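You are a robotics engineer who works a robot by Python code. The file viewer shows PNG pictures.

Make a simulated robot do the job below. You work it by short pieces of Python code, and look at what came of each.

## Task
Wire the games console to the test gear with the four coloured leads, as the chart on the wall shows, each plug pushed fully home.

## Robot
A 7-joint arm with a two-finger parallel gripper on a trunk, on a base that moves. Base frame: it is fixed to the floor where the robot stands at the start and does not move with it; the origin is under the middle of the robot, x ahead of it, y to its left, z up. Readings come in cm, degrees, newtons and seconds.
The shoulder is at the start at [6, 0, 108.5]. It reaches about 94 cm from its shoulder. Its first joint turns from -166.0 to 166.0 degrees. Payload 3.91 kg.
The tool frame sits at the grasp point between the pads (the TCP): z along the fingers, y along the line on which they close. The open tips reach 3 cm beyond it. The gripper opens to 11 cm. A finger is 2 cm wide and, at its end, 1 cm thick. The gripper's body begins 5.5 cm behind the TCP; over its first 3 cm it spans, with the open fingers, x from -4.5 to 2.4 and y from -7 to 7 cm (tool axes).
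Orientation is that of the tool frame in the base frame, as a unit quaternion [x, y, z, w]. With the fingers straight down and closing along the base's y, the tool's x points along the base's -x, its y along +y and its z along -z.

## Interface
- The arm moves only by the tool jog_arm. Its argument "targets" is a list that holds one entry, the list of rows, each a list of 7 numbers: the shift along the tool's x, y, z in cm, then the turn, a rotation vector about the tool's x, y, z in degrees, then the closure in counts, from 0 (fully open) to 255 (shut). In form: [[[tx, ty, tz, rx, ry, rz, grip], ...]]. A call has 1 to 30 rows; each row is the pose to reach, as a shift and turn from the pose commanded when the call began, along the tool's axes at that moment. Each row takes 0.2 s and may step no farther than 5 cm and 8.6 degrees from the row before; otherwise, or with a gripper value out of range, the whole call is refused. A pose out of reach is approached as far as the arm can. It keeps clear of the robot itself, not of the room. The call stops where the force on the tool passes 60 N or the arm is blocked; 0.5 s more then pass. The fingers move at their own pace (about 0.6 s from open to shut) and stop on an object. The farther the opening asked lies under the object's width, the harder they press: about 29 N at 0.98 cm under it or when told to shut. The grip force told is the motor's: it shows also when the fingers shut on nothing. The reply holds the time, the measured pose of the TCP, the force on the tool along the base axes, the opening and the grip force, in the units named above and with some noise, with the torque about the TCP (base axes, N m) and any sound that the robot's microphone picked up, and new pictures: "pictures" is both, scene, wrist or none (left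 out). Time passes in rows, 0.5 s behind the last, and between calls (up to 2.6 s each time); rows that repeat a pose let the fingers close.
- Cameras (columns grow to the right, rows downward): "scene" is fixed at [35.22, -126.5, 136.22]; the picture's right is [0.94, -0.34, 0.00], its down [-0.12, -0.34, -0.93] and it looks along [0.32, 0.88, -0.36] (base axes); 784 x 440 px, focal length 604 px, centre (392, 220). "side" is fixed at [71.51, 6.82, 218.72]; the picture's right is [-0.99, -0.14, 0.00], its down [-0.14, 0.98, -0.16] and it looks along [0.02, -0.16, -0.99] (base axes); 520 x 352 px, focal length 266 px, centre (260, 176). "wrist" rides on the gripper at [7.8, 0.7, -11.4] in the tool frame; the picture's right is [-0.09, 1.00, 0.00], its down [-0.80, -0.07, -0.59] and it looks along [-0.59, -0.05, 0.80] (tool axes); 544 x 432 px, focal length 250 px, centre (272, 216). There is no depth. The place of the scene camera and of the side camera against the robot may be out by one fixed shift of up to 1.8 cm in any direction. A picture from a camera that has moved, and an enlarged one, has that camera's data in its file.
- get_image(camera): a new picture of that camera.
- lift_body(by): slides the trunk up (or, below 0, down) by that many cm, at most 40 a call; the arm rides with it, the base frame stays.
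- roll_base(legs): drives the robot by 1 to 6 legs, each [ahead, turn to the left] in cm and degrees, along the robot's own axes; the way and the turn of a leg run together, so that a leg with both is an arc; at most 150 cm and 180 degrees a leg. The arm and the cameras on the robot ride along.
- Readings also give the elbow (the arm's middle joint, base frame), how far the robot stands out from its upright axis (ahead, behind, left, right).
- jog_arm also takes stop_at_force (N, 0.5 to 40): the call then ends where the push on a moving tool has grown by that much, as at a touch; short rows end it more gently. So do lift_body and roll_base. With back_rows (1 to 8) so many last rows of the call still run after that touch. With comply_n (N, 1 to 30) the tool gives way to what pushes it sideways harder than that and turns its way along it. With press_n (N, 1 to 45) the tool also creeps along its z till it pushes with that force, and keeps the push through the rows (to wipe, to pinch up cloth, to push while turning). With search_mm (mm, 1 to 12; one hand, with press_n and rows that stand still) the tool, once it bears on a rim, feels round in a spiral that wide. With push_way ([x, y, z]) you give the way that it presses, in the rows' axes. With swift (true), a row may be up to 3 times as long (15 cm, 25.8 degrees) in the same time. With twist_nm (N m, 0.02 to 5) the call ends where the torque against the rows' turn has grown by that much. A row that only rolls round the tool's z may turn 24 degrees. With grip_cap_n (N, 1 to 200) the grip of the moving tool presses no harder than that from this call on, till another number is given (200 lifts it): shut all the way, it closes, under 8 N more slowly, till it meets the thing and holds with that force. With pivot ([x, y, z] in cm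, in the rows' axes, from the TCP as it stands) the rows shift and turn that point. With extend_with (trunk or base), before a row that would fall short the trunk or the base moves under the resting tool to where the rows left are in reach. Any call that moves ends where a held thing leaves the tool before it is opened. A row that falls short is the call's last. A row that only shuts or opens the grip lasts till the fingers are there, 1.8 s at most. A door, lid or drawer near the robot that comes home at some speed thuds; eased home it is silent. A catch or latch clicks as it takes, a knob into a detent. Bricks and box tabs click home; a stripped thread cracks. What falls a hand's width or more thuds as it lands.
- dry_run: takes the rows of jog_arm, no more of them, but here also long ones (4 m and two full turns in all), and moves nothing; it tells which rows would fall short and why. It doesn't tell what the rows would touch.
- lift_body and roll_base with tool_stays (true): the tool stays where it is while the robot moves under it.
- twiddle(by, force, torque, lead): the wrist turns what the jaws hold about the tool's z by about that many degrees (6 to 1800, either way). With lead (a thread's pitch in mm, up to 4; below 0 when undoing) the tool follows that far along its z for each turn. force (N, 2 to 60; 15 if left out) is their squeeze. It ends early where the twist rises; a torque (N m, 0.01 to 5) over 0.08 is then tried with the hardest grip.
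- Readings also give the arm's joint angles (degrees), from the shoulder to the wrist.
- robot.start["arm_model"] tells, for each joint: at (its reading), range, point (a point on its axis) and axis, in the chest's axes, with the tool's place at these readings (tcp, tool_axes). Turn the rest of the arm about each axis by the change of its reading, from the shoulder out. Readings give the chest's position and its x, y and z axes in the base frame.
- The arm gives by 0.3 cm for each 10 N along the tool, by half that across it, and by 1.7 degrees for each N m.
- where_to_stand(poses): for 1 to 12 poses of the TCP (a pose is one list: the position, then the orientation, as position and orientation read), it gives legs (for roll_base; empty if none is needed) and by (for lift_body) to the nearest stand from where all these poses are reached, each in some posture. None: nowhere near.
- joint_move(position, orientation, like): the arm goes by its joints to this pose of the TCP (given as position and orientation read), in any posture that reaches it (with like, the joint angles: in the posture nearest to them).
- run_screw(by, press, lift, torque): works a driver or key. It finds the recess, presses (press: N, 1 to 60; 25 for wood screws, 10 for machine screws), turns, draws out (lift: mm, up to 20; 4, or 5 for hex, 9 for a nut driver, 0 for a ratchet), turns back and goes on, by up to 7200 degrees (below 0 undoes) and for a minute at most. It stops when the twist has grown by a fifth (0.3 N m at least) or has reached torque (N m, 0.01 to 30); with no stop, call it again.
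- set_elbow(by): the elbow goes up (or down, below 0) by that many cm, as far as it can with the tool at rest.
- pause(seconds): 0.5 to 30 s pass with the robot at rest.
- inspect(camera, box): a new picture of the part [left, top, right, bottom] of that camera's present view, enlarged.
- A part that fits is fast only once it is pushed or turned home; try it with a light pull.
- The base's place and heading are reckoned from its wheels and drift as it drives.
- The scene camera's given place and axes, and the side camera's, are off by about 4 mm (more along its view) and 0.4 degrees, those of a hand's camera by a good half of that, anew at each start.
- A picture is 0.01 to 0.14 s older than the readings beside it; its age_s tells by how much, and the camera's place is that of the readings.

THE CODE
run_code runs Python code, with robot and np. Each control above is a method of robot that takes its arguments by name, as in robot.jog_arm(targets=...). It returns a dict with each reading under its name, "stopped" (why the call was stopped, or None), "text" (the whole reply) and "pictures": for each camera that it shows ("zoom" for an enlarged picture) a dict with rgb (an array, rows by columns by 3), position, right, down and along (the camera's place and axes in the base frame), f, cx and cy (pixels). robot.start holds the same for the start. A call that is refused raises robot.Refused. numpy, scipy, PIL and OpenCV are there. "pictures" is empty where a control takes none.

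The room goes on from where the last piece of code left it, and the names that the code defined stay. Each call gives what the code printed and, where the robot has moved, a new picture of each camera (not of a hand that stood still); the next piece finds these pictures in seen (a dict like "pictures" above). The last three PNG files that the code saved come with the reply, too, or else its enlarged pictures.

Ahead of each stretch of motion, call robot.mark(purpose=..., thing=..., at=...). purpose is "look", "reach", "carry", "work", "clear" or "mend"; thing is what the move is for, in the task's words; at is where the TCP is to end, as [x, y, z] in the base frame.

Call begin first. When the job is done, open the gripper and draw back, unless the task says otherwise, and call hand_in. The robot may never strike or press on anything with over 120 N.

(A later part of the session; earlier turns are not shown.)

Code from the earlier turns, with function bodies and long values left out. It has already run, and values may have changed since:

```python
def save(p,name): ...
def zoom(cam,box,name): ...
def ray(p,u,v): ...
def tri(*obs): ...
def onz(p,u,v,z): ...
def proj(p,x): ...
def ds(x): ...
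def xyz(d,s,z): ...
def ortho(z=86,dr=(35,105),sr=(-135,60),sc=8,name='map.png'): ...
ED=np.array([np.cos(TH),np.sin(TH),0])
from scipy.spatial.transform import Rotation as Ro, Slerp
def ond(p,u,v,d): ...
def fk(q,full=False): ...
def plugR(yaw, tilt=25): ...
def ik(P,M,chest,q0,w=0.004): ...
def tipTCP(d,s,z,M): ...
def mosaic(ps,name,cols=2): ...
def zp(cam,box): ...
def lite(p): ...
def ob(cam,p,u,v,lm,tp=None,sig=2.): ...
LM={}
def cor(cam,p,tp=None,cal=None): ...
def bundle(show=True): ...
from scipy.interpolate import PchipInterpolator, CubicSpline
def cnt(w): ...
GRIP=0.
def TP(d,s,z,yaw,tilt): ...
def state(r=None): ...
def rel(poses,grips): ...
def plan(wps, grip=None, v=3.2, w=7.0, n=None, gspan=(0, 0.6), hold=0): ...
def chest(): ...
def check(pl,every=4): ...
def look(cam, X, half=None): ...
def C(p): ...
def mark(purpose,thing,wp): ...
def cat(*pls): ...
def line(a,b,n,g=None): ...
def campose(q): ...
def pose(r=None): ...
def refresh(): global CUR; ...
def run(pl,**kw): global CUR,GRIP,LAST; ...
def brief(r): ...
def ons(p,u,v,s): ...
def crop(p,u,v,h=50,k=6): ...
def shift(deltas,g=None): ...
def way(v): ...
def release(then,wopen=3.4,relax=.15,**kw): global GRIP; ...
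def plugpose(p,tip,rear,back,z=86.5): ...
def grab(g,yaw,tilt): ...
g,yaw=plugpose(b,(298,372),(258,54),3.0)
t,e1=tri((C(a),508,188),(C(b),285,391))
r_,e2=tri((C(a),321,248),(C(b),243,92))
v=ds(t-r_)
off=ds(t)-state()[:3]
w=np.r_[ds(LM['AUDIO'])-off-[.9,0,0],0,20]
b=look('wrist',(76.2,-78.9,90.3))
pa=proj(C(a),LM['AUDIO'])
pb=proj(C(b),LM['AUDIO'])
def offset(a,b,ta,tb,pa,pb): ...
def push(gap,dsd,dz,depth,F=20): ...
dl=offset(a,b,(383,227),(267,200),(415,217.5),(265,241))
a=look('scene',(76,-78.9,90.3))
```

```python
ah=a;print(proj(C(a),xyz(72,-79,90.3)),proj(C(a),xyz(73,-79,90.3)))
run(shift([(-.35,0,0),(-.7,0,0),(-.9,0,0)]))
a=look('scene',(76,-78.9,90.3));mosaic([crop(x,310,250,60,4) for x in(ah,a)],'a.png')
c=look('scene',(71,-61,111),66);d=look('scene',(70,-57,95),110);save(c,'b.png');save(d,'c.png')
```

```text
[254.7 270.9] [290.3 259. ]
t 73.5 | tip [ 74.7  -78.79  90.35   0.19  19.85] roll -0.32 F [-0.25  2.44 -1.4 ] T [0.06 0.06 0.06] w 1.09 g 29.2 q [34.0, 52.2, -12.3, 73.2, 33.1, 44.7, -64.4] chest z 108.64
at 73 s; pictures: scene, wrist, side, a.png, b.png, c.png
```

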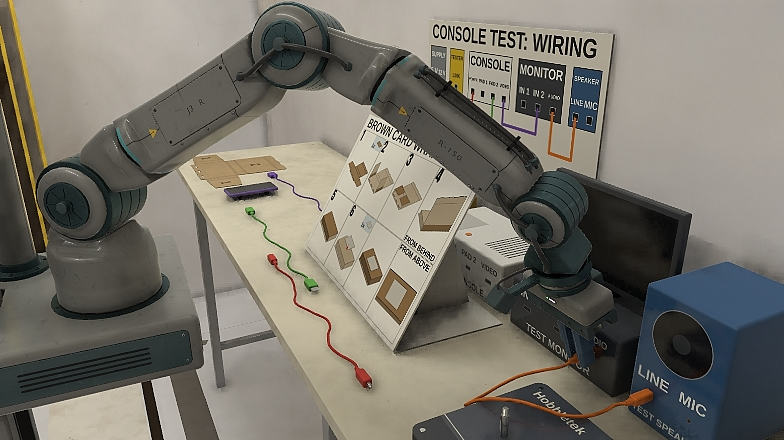

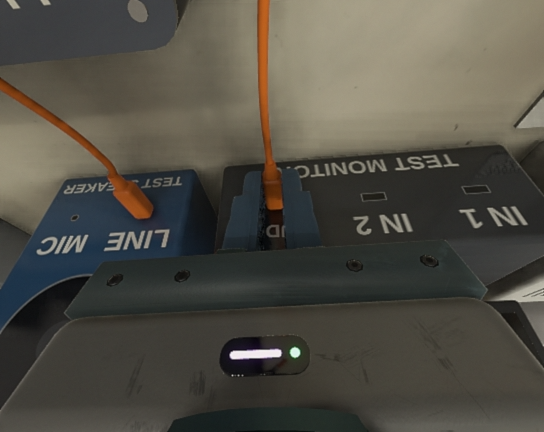

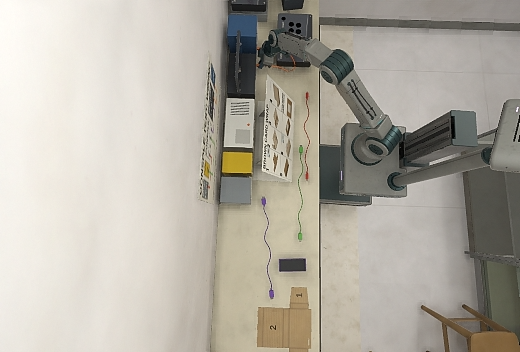

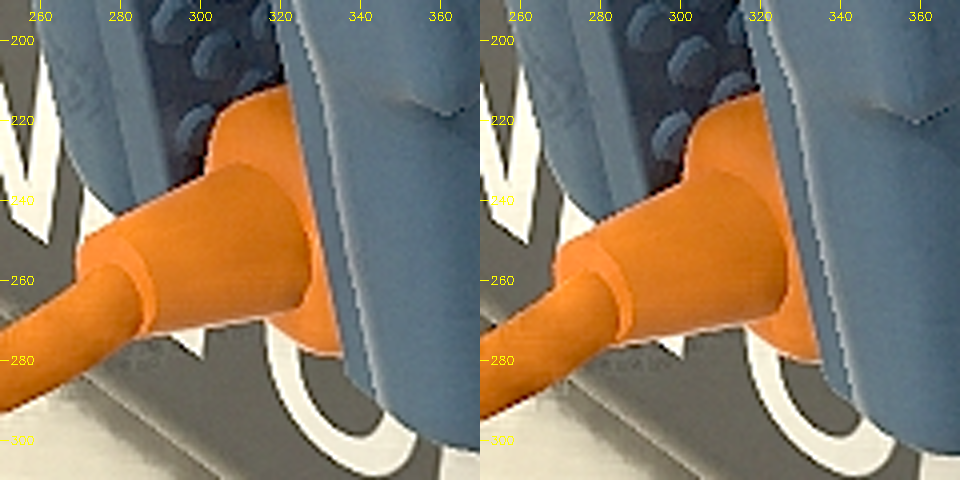

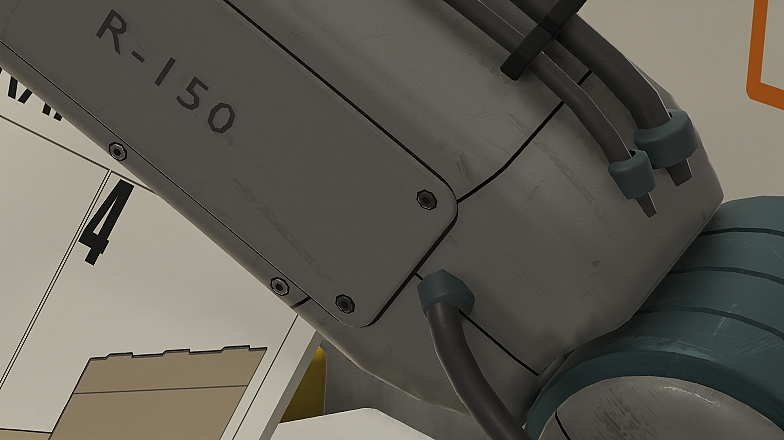

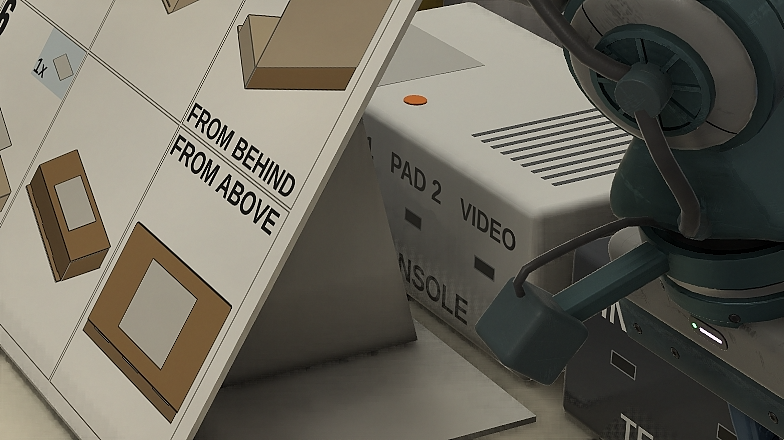

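```python
run(shift([(-.14,0,0)]))
mark('clear','orange lead',(74.7,-78.9,98,0,20))
run(shift([(.14,0,0)],cnt(3.4)))
LAST=robot.lift_body(by=7.5);refresh();brief(LAST)
a=look('scene',(76,-78.9,90.3));save(a,'a.png')
def TP(d,s,z,yaw,tilt,spin=0):
    M=plugR(yaw,tilt)@Ro.from_euler('z',spin,degrees=True).as_matrix();return tipTCP(d,s,z,M),M
def plan(wps,grip=None,v=3.2,w=7.0,n=None,gspan=(0,.6),hold=0,ori=None):
    wps=[list(x)+[0]*(6-len(x)) for x in wps]
    s0=np.r_[state(),0]
    if ori is None: s0[3]+=360*round((wps[0][3]-s0[3])/360)
    else: s0[3:]=ori
    A=np.array([s0]+wps,float)
    def seg(B):
        T=[TP(*b) for b in B];R=Ro.from_matrix(np.array([t[1] for t in T]))
        return np.maximum(np.linalg.norm(np.diff([t[0] for t in T],axis=0),axis=1)/v,np.degrees((R[:-1].inv()*R[1:]).magnitude())/w)+1e-6
    t=np.r_[0,np.cumsum(seg(A))];F=PchipInterpolator(t,A);tt=np.linspace(0,t[-1],300);L=np.r_[0,np.cumsum(seg(F(tt)))]
    n=n or int(np.ceil(L[-1]+2));k=np.arange(n)+.5;sp=np.minimum(1,np.minimum(k,n-k)/2.5+.08);u=np.cumsum(sp)/sp.sum()
    B=F(np.interp(u*L[-1],L,tt));g=GRIP if grip is None else grip
    G=[round(GRIP+(g-GRIP)*float(np.clip((x-gspan[0])/(gspan[1]-gspan[0]),0,1))) for x in u]
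    return [TP(*b) for b in B]+[TP(*B[-1])]*hold,G+[g]*hold
pl=plan([(71,-77,108,0,14,-15),(69,-68,119,0,2,-45),(70,-50,119.5,-1,-12,-80),(71.8,-40.25,114.5,-1,-20,-90)],grip=cnt(5));check(pl)
```

```text
t 73.8 | tip [ 74.72 -79.    90.22   0.17  19.94] roll -0.37 F [ 2.87  3.42 -1.3 ] T [0.04 0.02 0.08] w 1.09 g 29.2 q [34.2, 52.2, -12.1, 73.3, 33.2, 44.7, -64.6] chest z 108.64
t 75.3 | tip [ 74.71 -79.05  90.22  -0.38  20.14] roll -0.16 F [-0.11 -0.09 -0.2 ] T [ 0.02 -0.    0.  ] w 3.39 g 0.0 q [34.1, 52.2, -12.1, 73.3, 33.3, 44.5, -64.2] chest z 108.64
t 76.8 | tip [ 74.6  -79.04  97.61  -0.24  20.19] roll -0.22 F [0.75 0.42 0.1 ] T [ 0.01  0.02 -0.01] w 3.39 g 0.1 q [34.2, 52.3, -11.9, 73.1, 33.1, 44.4, -64.0] chest z 116.12
0 [ 74.27 -79.03  98.44] [ 35.  51. -12.  74.  33.  45. -65.] 0.0
4 [ 70.71 -76.53 109.28] [ 32.  40. -14.  76.  22.  58. -72.] 0.0
8 [ 69.04 -69.2  118.7 ] [ 25.  31. -13.  73.   9.  74. -83.] 0.0
12 [ 69.42 -57.55 119.42] [ 16.  27.  -8.  78.   1.  81. -92.] 0.0
16 [ 70.69 -45.21 118.01] [  6.  30.  -2.  77.  -2.  89. -95.] 0.0
19 [ 71.8  -40.25 114.5 ] [  2.  35.   0.  75.  -1.  90. -93.] 0.0
20 rows; every row is in reach
at 77 s; pictures: scene, wrist, side, a.png
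```

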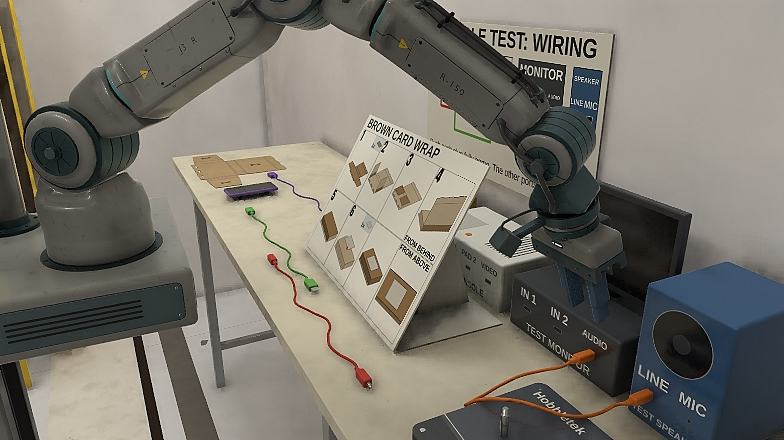

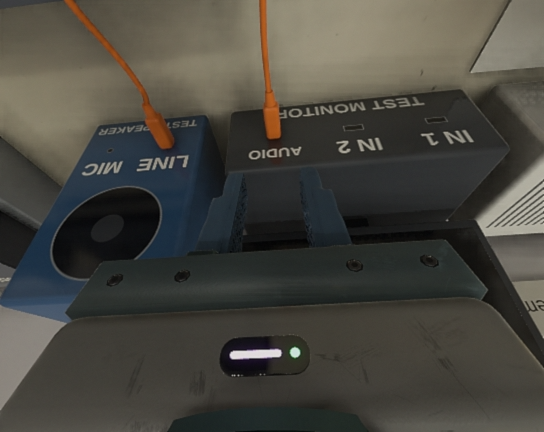

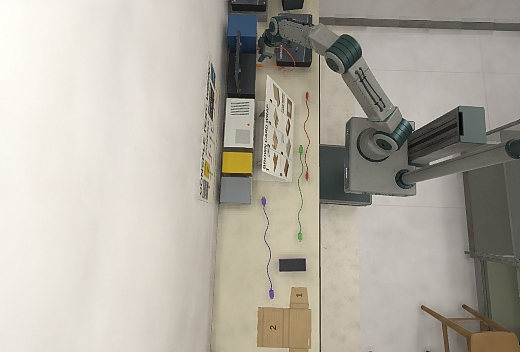

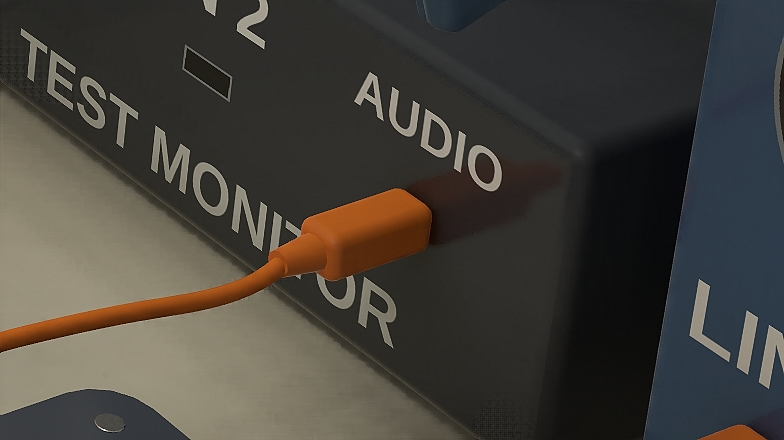

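```python
mark('reach','standing card in front of the ports',(68.6,-40.25,107.3,-1,-30,-90))
run(plan([(71,-77,108,0,14,-15),(69,-68,118.5,0,2,-45),(71,-50,119,-1,-16,-80),(72.2,-40.25,114.2,-1,-26,-90)],grip=cnt(4.5)))
a=look('scene',(71.5,-40,113));b=look('wrist',(71.5,-40,113),110);save(a,'a.png');save(b,'b.png')
```

```text
t 81.9 | tip [ 72.12 -40.25 114.32  88.79  -0.14] roll 26.24 F [-0.13 -0.29 -0.2 ] T [-0.03  0.03  0.02] w 4.62 g 0.1 q [2.4, 40.5, 0.3, 67.4, -1.7, 98.4, -93.1] chest z 116.13
at 82 s; pictures: scene, wrist, side, a.png, b.png
```

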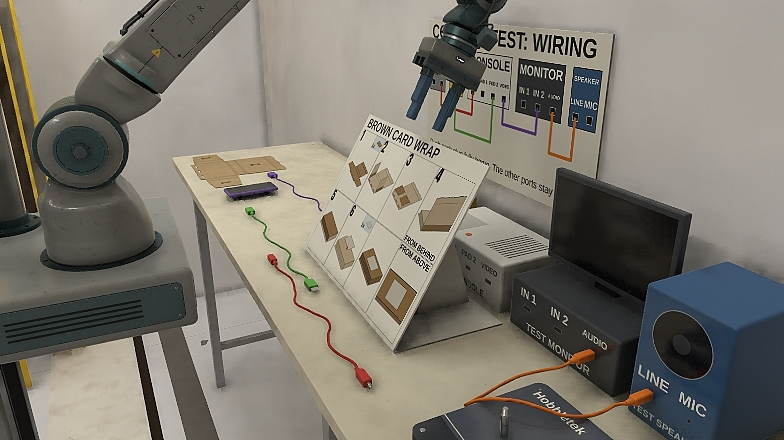

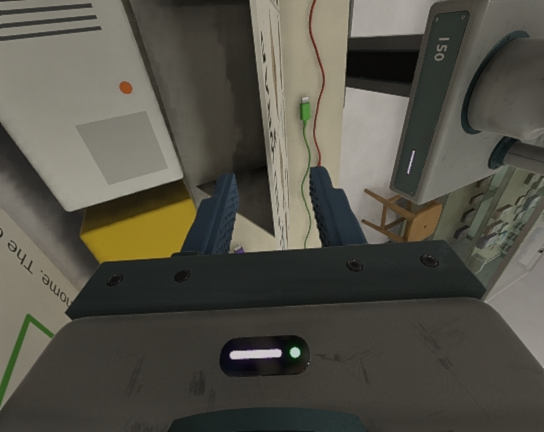

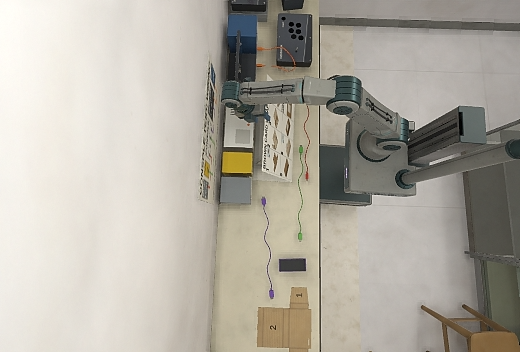

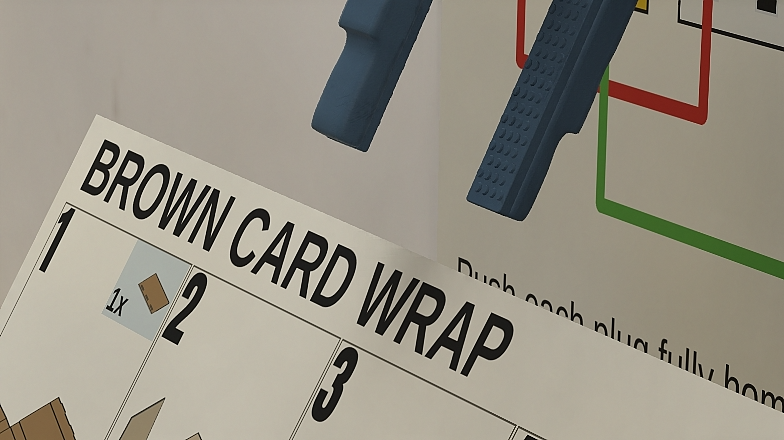

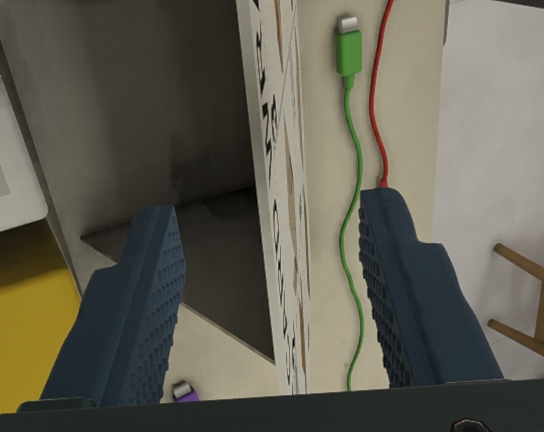

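```python
e1=ds(onz(C(b),244,20,112.35));e2=ds(onz(C(b),279,380,112.35));print(e1,e2)
de=np.interp(-40.25,[e1[1],e2[1]],[e1[0],e2[0]]);print(de)
CG=np.array([de-6*.5,-40.25,112.35-6*.866,-1,-30,-90])
run(plan([CG],v=1.5,ori=(-1,-26,-90)),stop_at_force=6)
run(shift([(0,0,0)],255),grip_cap_n=10)
a=look('scene',(70,-40,111));save(a,'a.png')
```

```text
[ 71.37 -45.01 112.35] [ 71.7  -33.25 112.35]
71.50357142857143
t 85.8 | tip [ 68.47 -40.   107.22  89.54   0.28] roll 29.81 F [ 1.06  0.49 -0.7 ] T [-0.04  0.    0.05] w 4.62 g 0.0 q [1.6, 41.0, -1.2, 79.9, -1.2, 89.0, -94.0] chest z 116.13
t 89.1 | tip [ 68.48 -40.31 107.2   89.25  -0.35] roll 29.87 F [1.3  0.87 1.1 ] T [-0.16  0.22 -0.13] w 0.28 g 29.0 q [1.4, 40.9, -1.3, 79.9, -1.5, 89.0, -93.7] chest z 116.14
    mean force: [0.13, -0.13, 0.24]
at 89 s; pictures: scene, wrist, side, a.png
```

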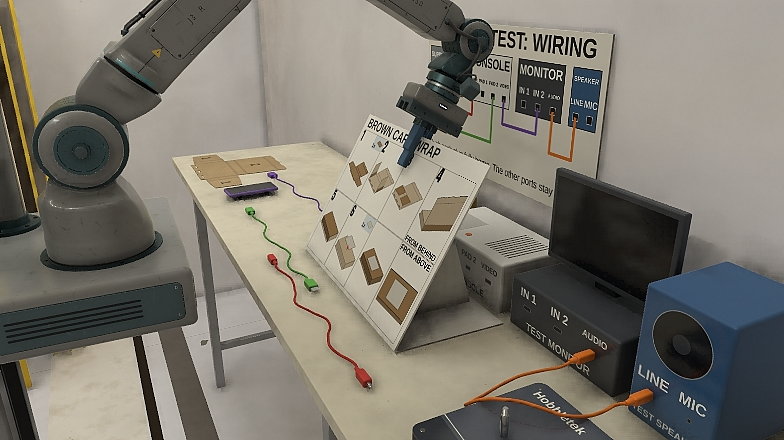

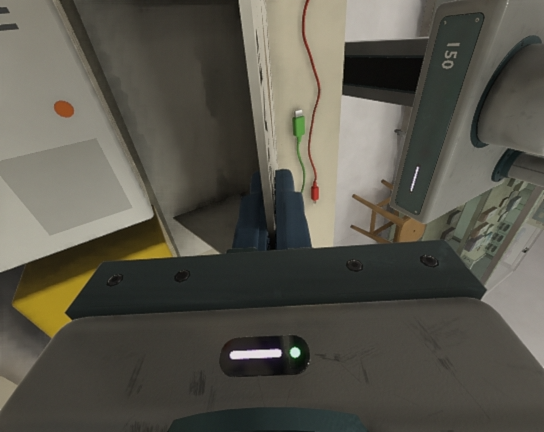

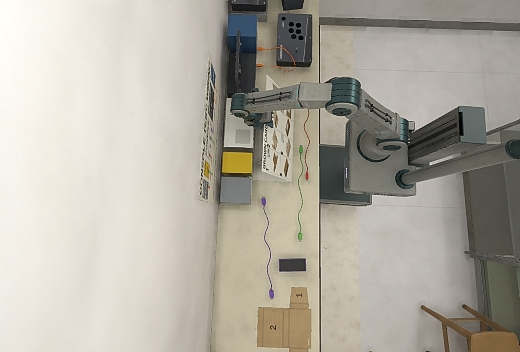

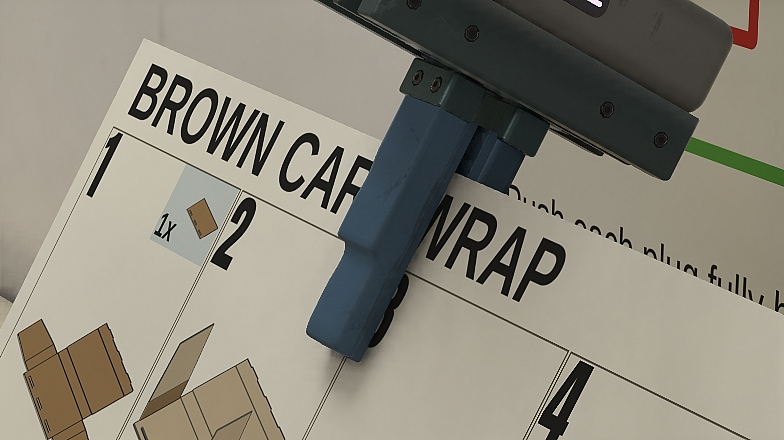

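```python
CARD0=pose()
mark('carry','standing card, set aside',(79.3,18,107.2,-180,-30,-90))
run(shift([(-.25*z,0,z) for z in(0,.15,.3,.5,.7,1,1.4,1.8,2.2)]),stop_at_force=12,grip_cap_n=200)
a=look('scene',(65,-60,88),110);save(a,'a.png')
```

```text
t 91.3 | tip [ 68.04 -40.35 109.33  89.65   0.57] roll 29.76 F [ 0.15  0.49 -2.5 ] T [ 0.01 -0.13  0.  ] w 0.3 g 29.0 q [1.9, 38.8, -1.0, 80.1, -1.3, 90.8, -94.2] chest z 116.13
at 91 s; pictures: scene, wrist, side, a.png
```

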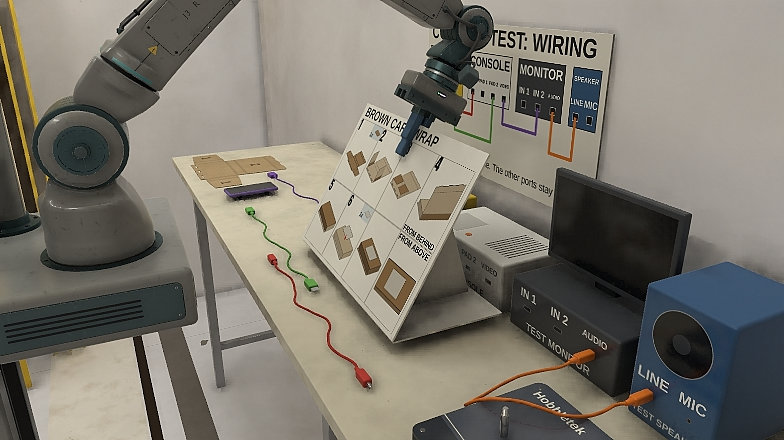

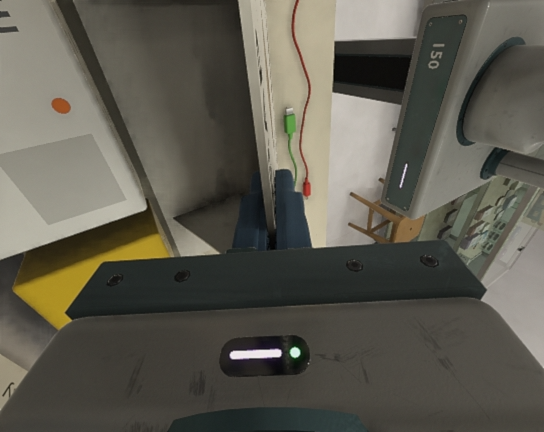

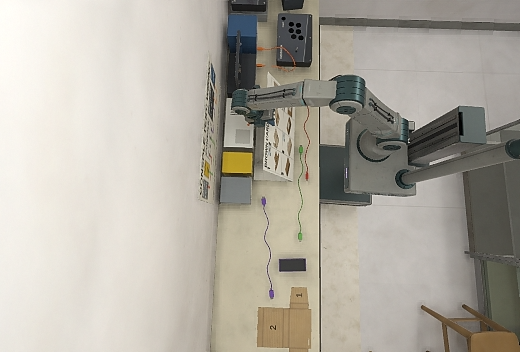

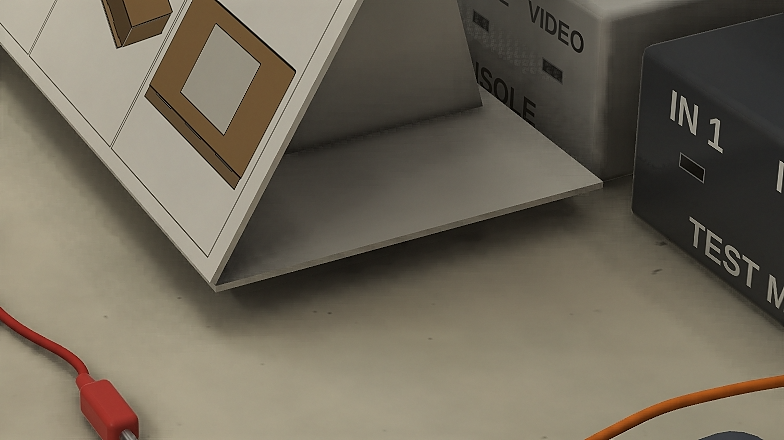

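```python
pl=plan([(63.5,-38,120,-14,-30,-90),(62,-24,121.5,-72,-30,-90),(65,-4,121.5,-135,-30,-90),(71.5,16,119.5,-180,-30,-90)],v=4.2,w=7.6,ori=(-.5,-29.8,-90))
check(pl,3)
P0,M0=CARD0;corn=np.array([M0.T@(xyz(*c)-P0) for c in[(55.9,-61.2,86),(75.3,-61.4,86),(76,-19.3,86),(56.6,-19.1,86)]])
for P,M in pl[0][::3]:print([ds(P+M@c).round(0).tolist() for c in corn])
```

```text
0 [ 67.59 -40.22 110.41] [  2.  37.  -1.  82.  -1.  91. -93.] 0.0
3 [ 63.51 -38.03 119.98] [  1.  26.  -3.  84.   5. 100. -83.] 0.0
6 [ 62.49 -33.07 121.05] [ -1.  21.  -5.  90.  16.  96. -62.] 0.0
9 [ 62.07 -27.41 121.44] [ -5.  15.  -6.  98.  26.  86. -40.] 0.0
12 [ 62.1  -21.23 121.5 ] [-10.   8.  -5. 106.  33.  71. -17.] 0.0
15 [ 62.98 -14.43 121.5 ] [-18.   5.  -1. 111.  33.  54.  12.] 0.0
18 [ 64.44  -6.8  121.5 ] [-29.   6.   1. 109.  19.  38.  54.] 0.0
21 [ 66.57   2.04 121.19] [-50.  16.  -7.  97.  -7.  38. 106.] 0.0
24 [ 70.18  12.44 119.96] [-63.  36. -16.  69. -13.  54. 138.] 0.0
26 [ 71.5  16.  119.5] [-63.  45. -17.  52. -12.  64. 144.] 0.0
27 rows; every row is in reach
[[55.0, -61.0, 89.0], [74.0, -61.0, 89.0], [75.0, -19.0, 89.0], [56.0, -19.0, 89.0]]
[[46.0, -55.0, 99.0], [65.0, -60.0, 99.0], [76.0, -19.0, 99.0], [57.0, -15.0, 99.0]]
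[[40.0, -42.0, 100.0], [56.0, -54.0, 100.0], [81.0, -20.0, 100.0], [65.0, -9.0, 100.0]]
[[38.0, -27.0, 100.0], [48.0, -44.0, 100.0], [84.0, -23.0, 100.0], [74.0, -6.0, 100.0]]
[[40.0, -12.0, 100.0], [42.0, -31.0, 100.0], [84.0, -25.0, 100.0], [81.0, -6.0, 100.0]]
[[46.0, 3.0, 100.0], [41.0, -16.0, 100.0], [82.0, -27.0, 100.0], [87.0, -8.0, 100.0]]
[[55.0, 16.0, 100.0], [44.0, 0.0, 100.0], [77.0, -25.0, 100.0], [89.0, -10.0, 100.0]]
[[67.0, 26.0, 100.0], [50.0, 17.0, 100.0], [71.0, -20.0, 100.0], [88.0, -10.0, 100.0]]
[[80.0, 35.0, 99.0], [61.0, 32.0, 99.0], [66.0, -9.0, 99.0], [85.0, -7.0, 99.0]]
at 91 s; pictures: scene, wrist, side
```

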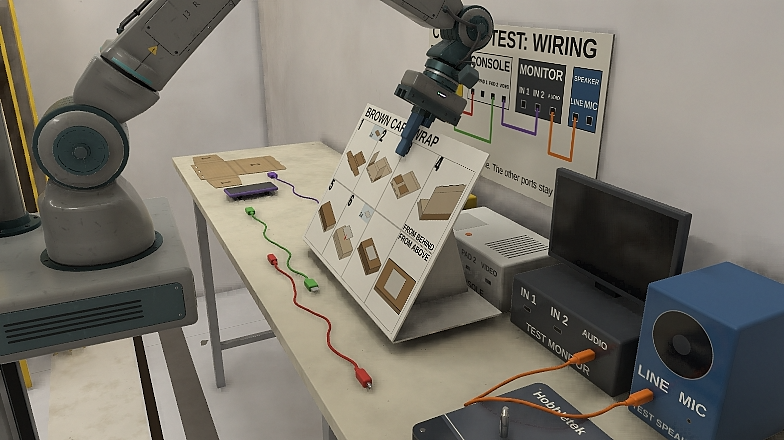

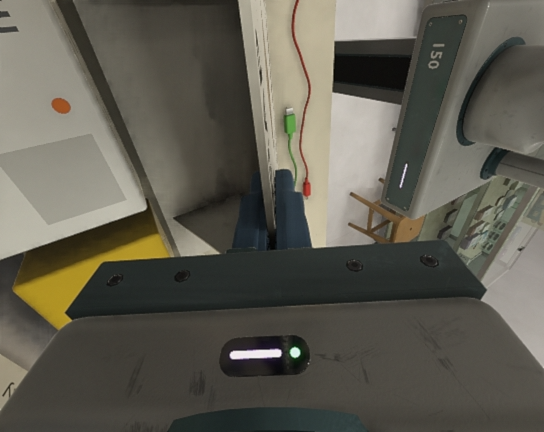

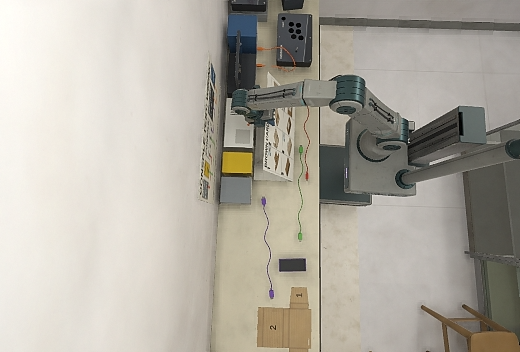

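```python
run(plan([(63,-39,119.5,-7,-30,-90),(61.5,-24,121.5,-72,-30,-90),(62.8,-4,121.5,-135,-30,-90),(71.5,16.3,119.5,-180,-30,-90)],v=4.0,w=7.4,ori=(-.5,-29.8,-90)))
run(plan([(76.5,17.5,112.5,-180,-30,-90),(78.7,17.8,109.2,-180,-30,-90)],v=2,ori=(-180,-30,-90)))
a=look('scene',(78,17,90),90);b=look('side',(78,17,86),75);save(a,'a.png');save(b,'b.png')
```

```text
t 97.6 | tip [ 71.49  16.38 119.28 -89.63   0.39] roll 29.47 F [ 0.5  -0.05 -3.1 ] T [0.03 0.13 0.02] w 0.3 g 28.8 q [-60.0, 46.6, -11.2, 49.8, -15.9, 66.1, 145.3] chest z 116.14
t 99.9 | tip [ 78.83  17.8  109.15 -90.29   0.47] roll 30.35 F [-0.9   0.09 -2.4 ] T [0.03 0.12 0.02] w 0.3 g 29.1 q [-54.4, 63.8, -10.9, 32.9, -14.3, 64.3, 143.4] chest z 116.14
at 100 s; pictures: scene, wrist, side, a.png, b.png
```

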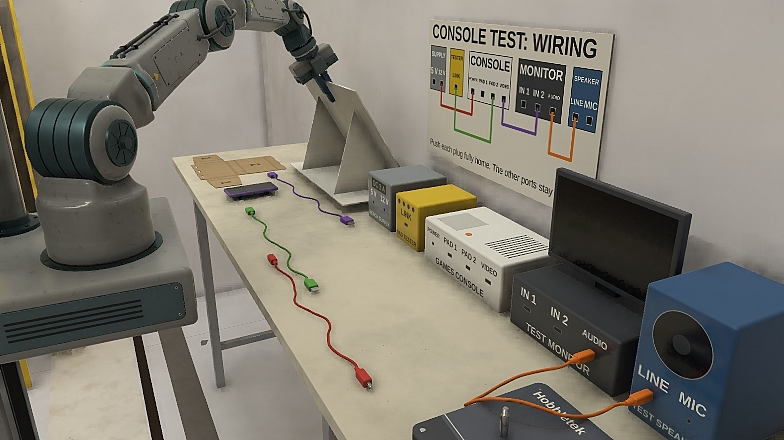

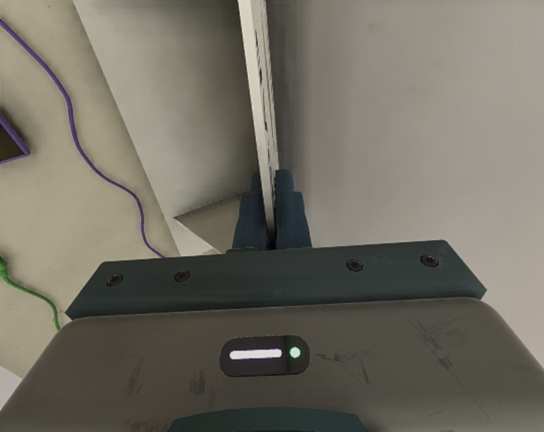

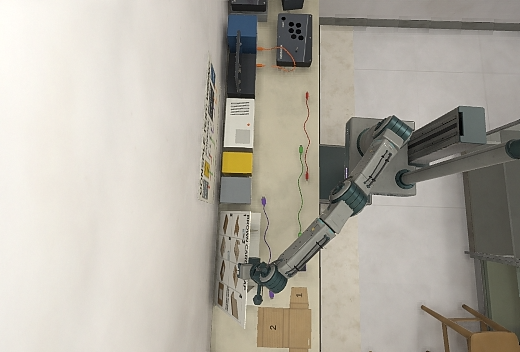

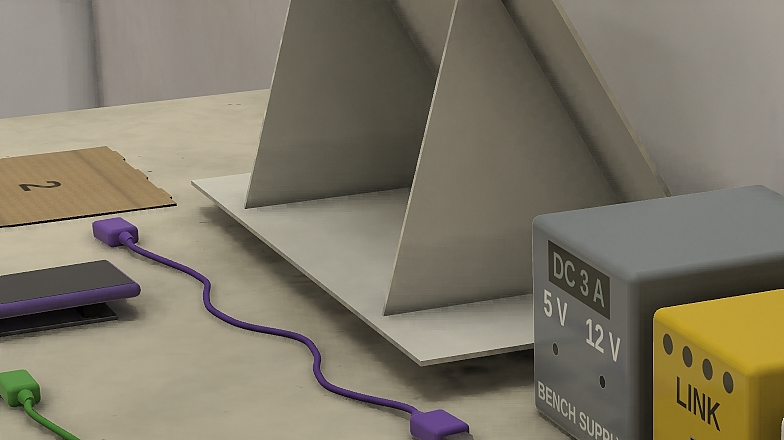

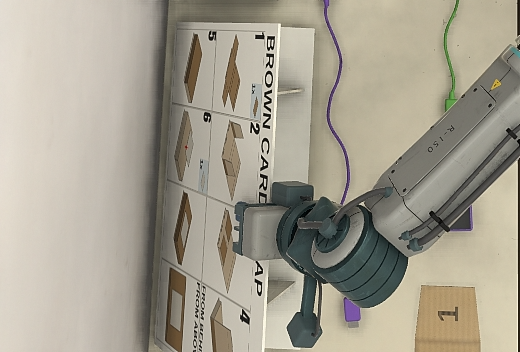

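```python
w1=(78.9,17.9,107.8,-180,-29.9,-90);w2=(78.9,17.9,106.6,-180,-29.9,-90)
run(cat(plan([w1],v=.6,ori=(-180,-30.2,-90)),line(w1,w2,9)),stop_at_force=3.5)
a=look('scene',(78,17,90),90);save(a,'a.png')
PS1=look('scene',(76.7,-21,90.3));PS2=look('scene',(76.7,-46,90.3));save(PS1,'b.png');save(PS2,'c.png')
```

```text
t 102.8 | tip [ 78.86  17.97 107.28 -90.04  -0.31] roll 30.06 F [ 1.17  0.58 -0.2 ] T [ 0.05  0.15 -0.04] w 0.3 g 29.1 q [-54.5, 63.5, -10.9, 36.5, -14.1, 60.6, 143.9] chest z 116.14
    stopped in row 12: the force on the tool changed by as much as was asked; the commanded pose now lies on the row's line, as far along as the tool got
at 103 s; pictures: scene, wrist, side, a.png, b.png, c.png
```

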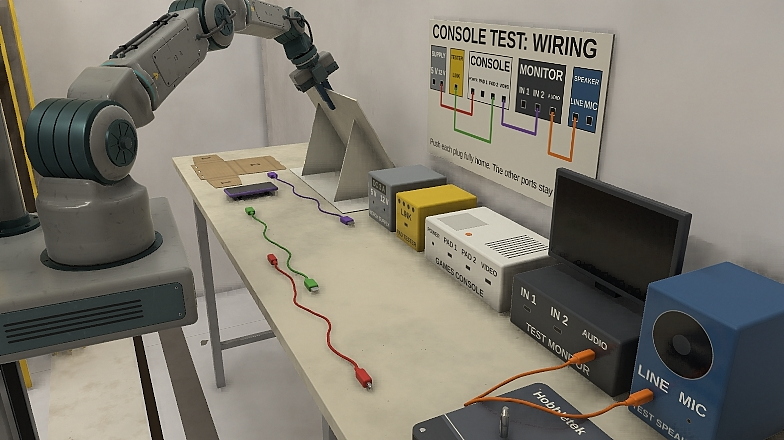

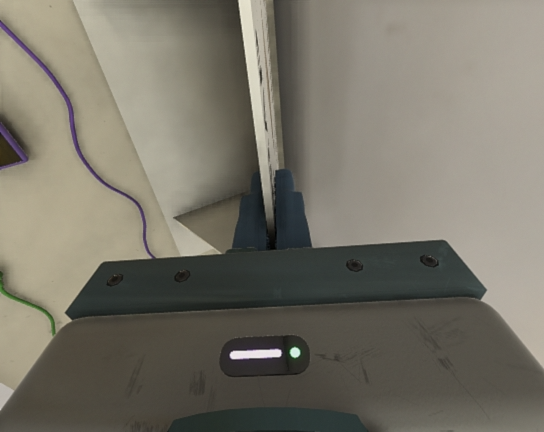

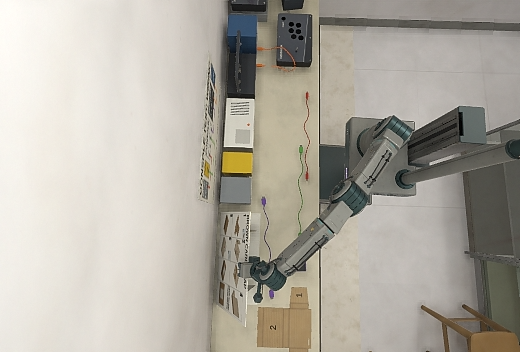

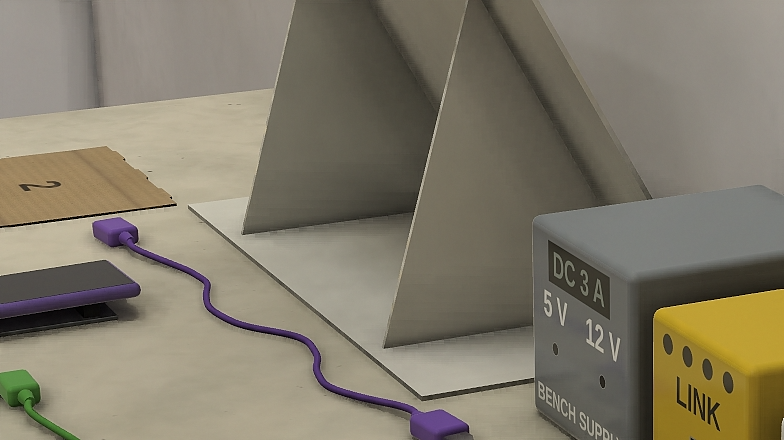

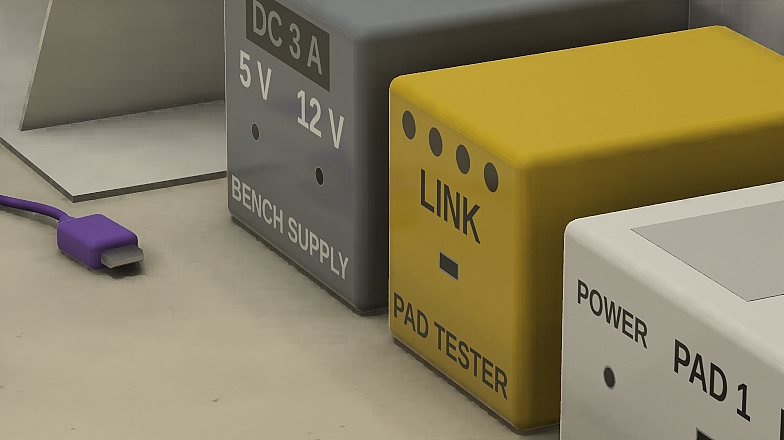

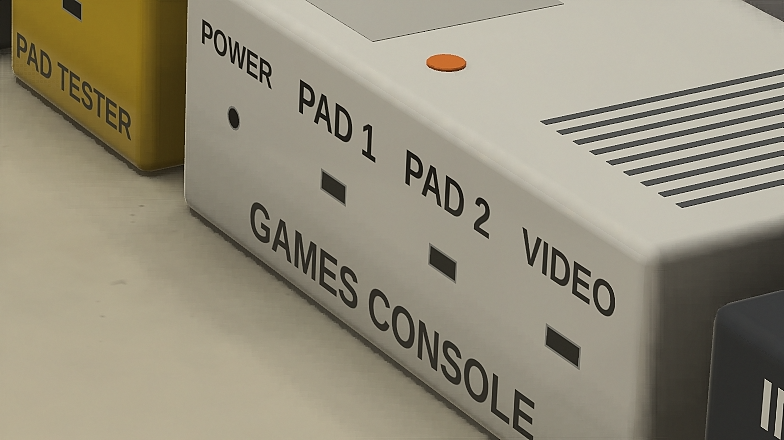

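```python
PARK=pose()
PORT={n:ond(C(p),u,v,76.7) for n,(p,u,v) in dict(V12=(PS1,320,176),LINK=(PS1,449,266),POWER=(PS2,234,117.5),PAD2=(PS2,442.5,262),VIDEO=(PS2,563,346)).items()};print(PORT)
print({n:ds(onz(C(p),u,v,90.3)) for n,(p,u,v) in dict(V12=(PS1,320,176),LINK=(PS1,449,266),POWER=(PS2,234,117.5),PAD2=(PS2,442.5,262),VIDEO=(PS2,563,346)).items()})
mark('clear','standing card',(74.6,17.9,114.7,0,30,90))
g=cnt(3.9);p1=shift([(0,0,0)]*2,g);GRIP=g
run(cat(p1,plan([(74.6,17.9,114.7,0,30,90)],v=2.5,ori=(0,30,90))))
mark('reach','purple lead',(70.2,-8.8,86.3,-85,10))
run(plan([(67.5,10,115,-15,27,75),(66,-6,104,-60,16,27),(69.3,-9.3,94,-85,10,0),(70.2,-8.9,89.3,-85,10,0)],v=3.3,ori=(0,30,90)))
b=look('wrist',(70.2,-9.3,86.6),55);save(b,'a.png')
```

```text
{'V12': array([ 76.7 , -15.16,  90.07]), 'LINK': array([ 76.7 , -25.51,  90.07]), 'POWER': array([ 76.7 , -36.66,  90.13]), 'PAD2': array([ 76.7 , -48.79,  90.16]), 'VIDEO': array([ 76.7 , -54.89,  90.16])}
{'V12': array([ 76.42, -15.74,  90.3 ]), 'LINK': array([ 76.43, -26.02,  90.3 ]), 'POWER': array([ 76.49, -37.01,  90.3 ]), 'PAD2': array([ 76.53, -49.04,  90.3 ]), 'VIDEO': array([ 76.54, -55.1 ,  90.3 ])}
t 105.0 | tip [ 74.66  17.74 114.87 -89.97  -0.24] roll 30.15 F [-1.02 -0.09  0.7 ] T [ 0.06  0.02 -0.02] w 3.87 g 0.0 q [-58.1, 54.1, -11.8, 43.3, -14.5, 64.0, 144.7] chest z 116.14
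t 108.6 | tip [ 70.01  -8.85  89.23 -84.85  10.28] roll -0.29 F [ 1.63  0.23 -0.3 ] T [-0.03 -0.01 -0.04] w 3.87 g 0.1 q [-38.6, 52.5, -6.3, 87.1, -5.5, 45.8, 121.2] chest z 116.2
at 109 s; pictures: scene, wrist, side, a.png
```

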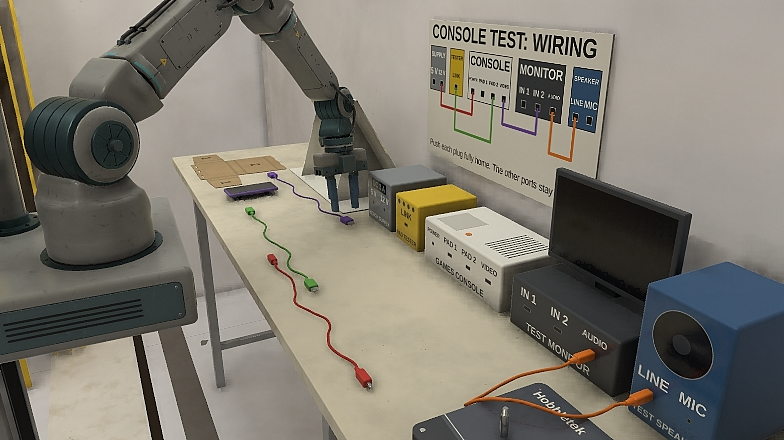

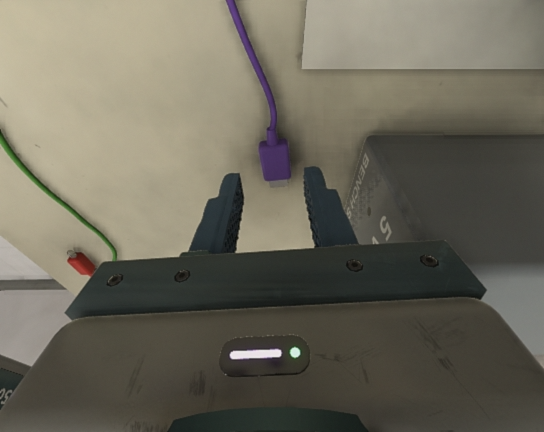

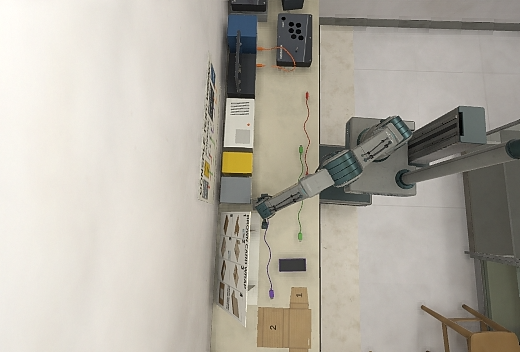

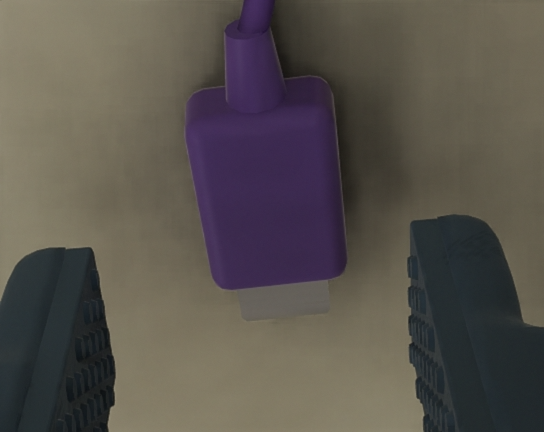

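```python
def plugpose(p,tip,rear,back,zt=86.55,z=86.55):
    t=ds(onz(C(p),*tip,zt));r=ds(onz(C(p),*rear,z));v=(t-r)[:2];L=np.linalg.norm(v);v/=L
    g=t[:2]-back*v;yaw=np.degrees(np.arctan2(v[1],v[0]));print('tip',t,'rear',r,'len',round(L,2),'grip at',g,'yaw',round(yaw,1));return g,yaw
print('body front',ds(onz(C(b),281,284,87.1)),'tongue corners',ds(onz(C(b),243,320,86.78)),ds(onz(C(b),329,312,86.78)))
g,yaw=plugpose(b,(286,316),(247,30),2.65,86.78)
assert abs(yaw+85)<5
grab(g,yaw,10)
b=look('wrist',state()[:3]);a=look('scene',state()[:3]);save(a,'a.png');save(b,'b.png')
```

```text
body front [ 70.32 -10.18  87.1 ] tongue corners [ 69.75 -11.14  86.78] [ 71.09 -10.99  86.78]
tip [ 70.42 -11.06  86.78] rear [69.81 -6.42 86.55] len 4.68 grip at [70.07 -8.43] yaw -82.5
t 111.7 | tip [ 70.17  -8.53  86.24 -82.8    9.7 ] roll -0.21 F [-1.26 -0.47  0.7 ] T [-0.   -0.02 -0.01] w 3.88 g 0.1 q [-38.5, 55.8, -5.9, 86.2, -5.6, 42.7, 119.9] chest z 116.19
    stopped in row 13: the force on the tool changed by as much as was asked; the commanded pose now lies on the row's line, as far along as the tool got
t 112.4 | tip [ 70.1   -8.39  86.28 -82.8    9.78] roll -0.03 F [-0.44  0.55  0.8 ] T [ 0.01 -0.    0.02] w 2.01 g 28.9 q [-38.6, 55.7, -5.9, 86.4, -5.6, 42.6, 120.0] chest z 116.19
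at 112 s; pictures: scene, wrist, side, a.png, b.png
```

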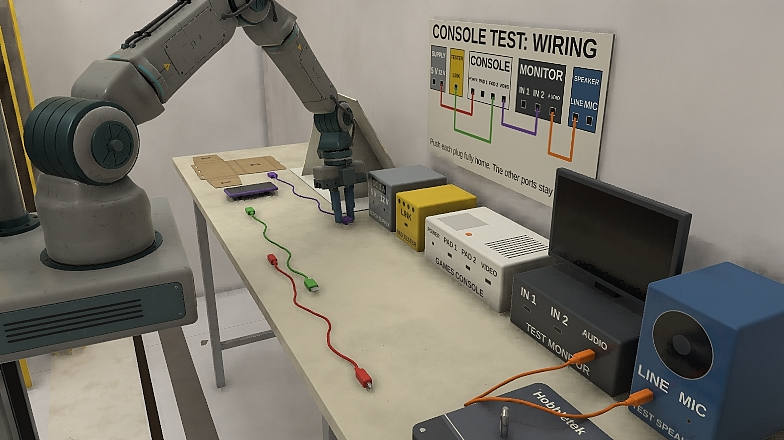

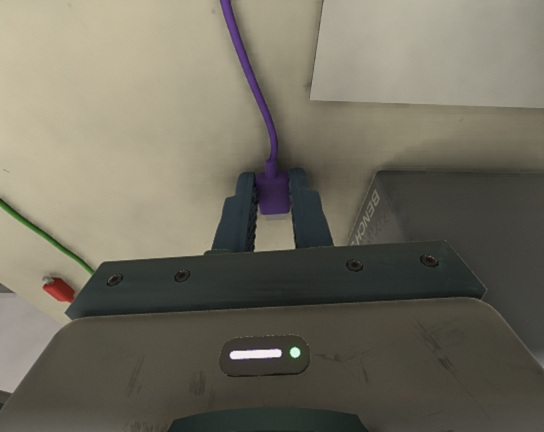

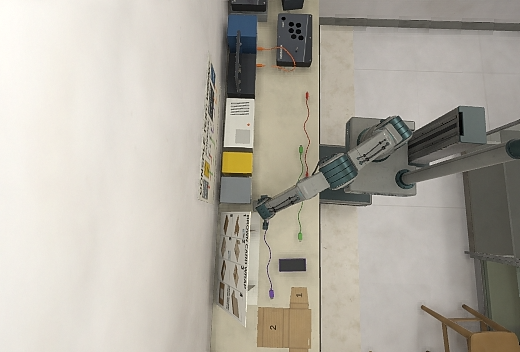

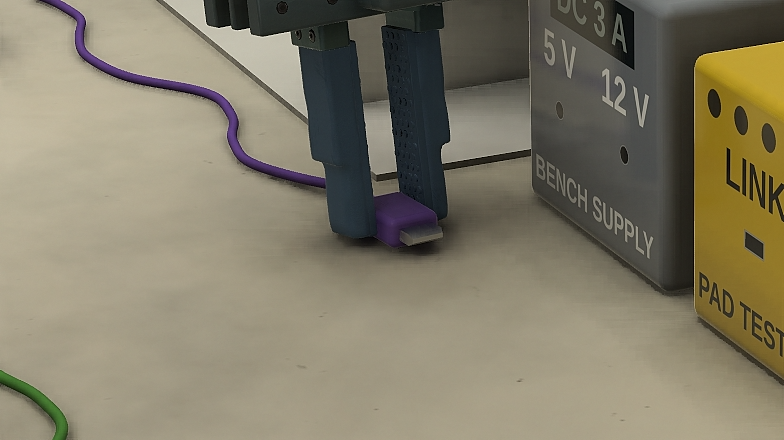

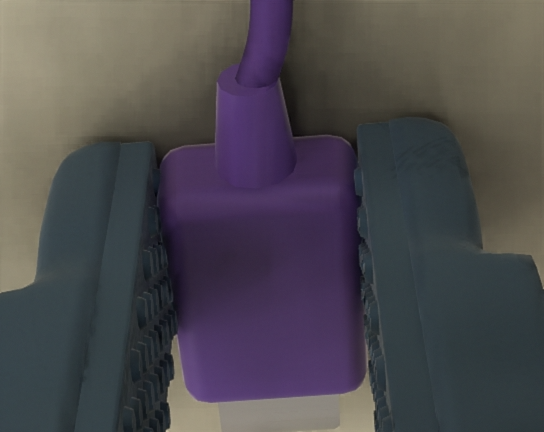

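```python
w=(73.1,-71.95,90.05,0,9.8)
mark('carry','purple lead',w)
pl=plan([(69,-14,90,-85,9.8),(67.5,-40,90.3,-65,9.8),(68.5,-67,90.3,-12,9.8),w],v=3.0)
print(len(pl[0]),robot.dry_run(targets=[rel(*pl)])['text']);run(pl)
def portviews(X):
    a=look('scene',X);b=look('wrist',X);save(a,'a.png');save(b,'b.png')
    pa=proj(C(a),xyz(*X));pb=proj(C(b),xyz(*X));mosaic([crop(a,pa[0]-15,pa[1],50,6),crop(b,pb[0],pb[1]-20,75,4)],'c.png');return a,b
a,b=portviews((76.7,-71.95,90.25))
```

```text
25 every row is in reach
t 118.1 | tip [ 73.09 -72.05  89.98   0.02   9.83] roll -0.14 F [-0.12 -0.19  1.1 ] T [-0.02  0.01 -0.01] w 2.01 g 28.8 q [54.1, 59.1, 32.4, 80.6, -33.2, 41.5, -15.4] chest z 115.99
at 118 s; pictures: scene, wrist, side, a.png, b.png, c.png
```

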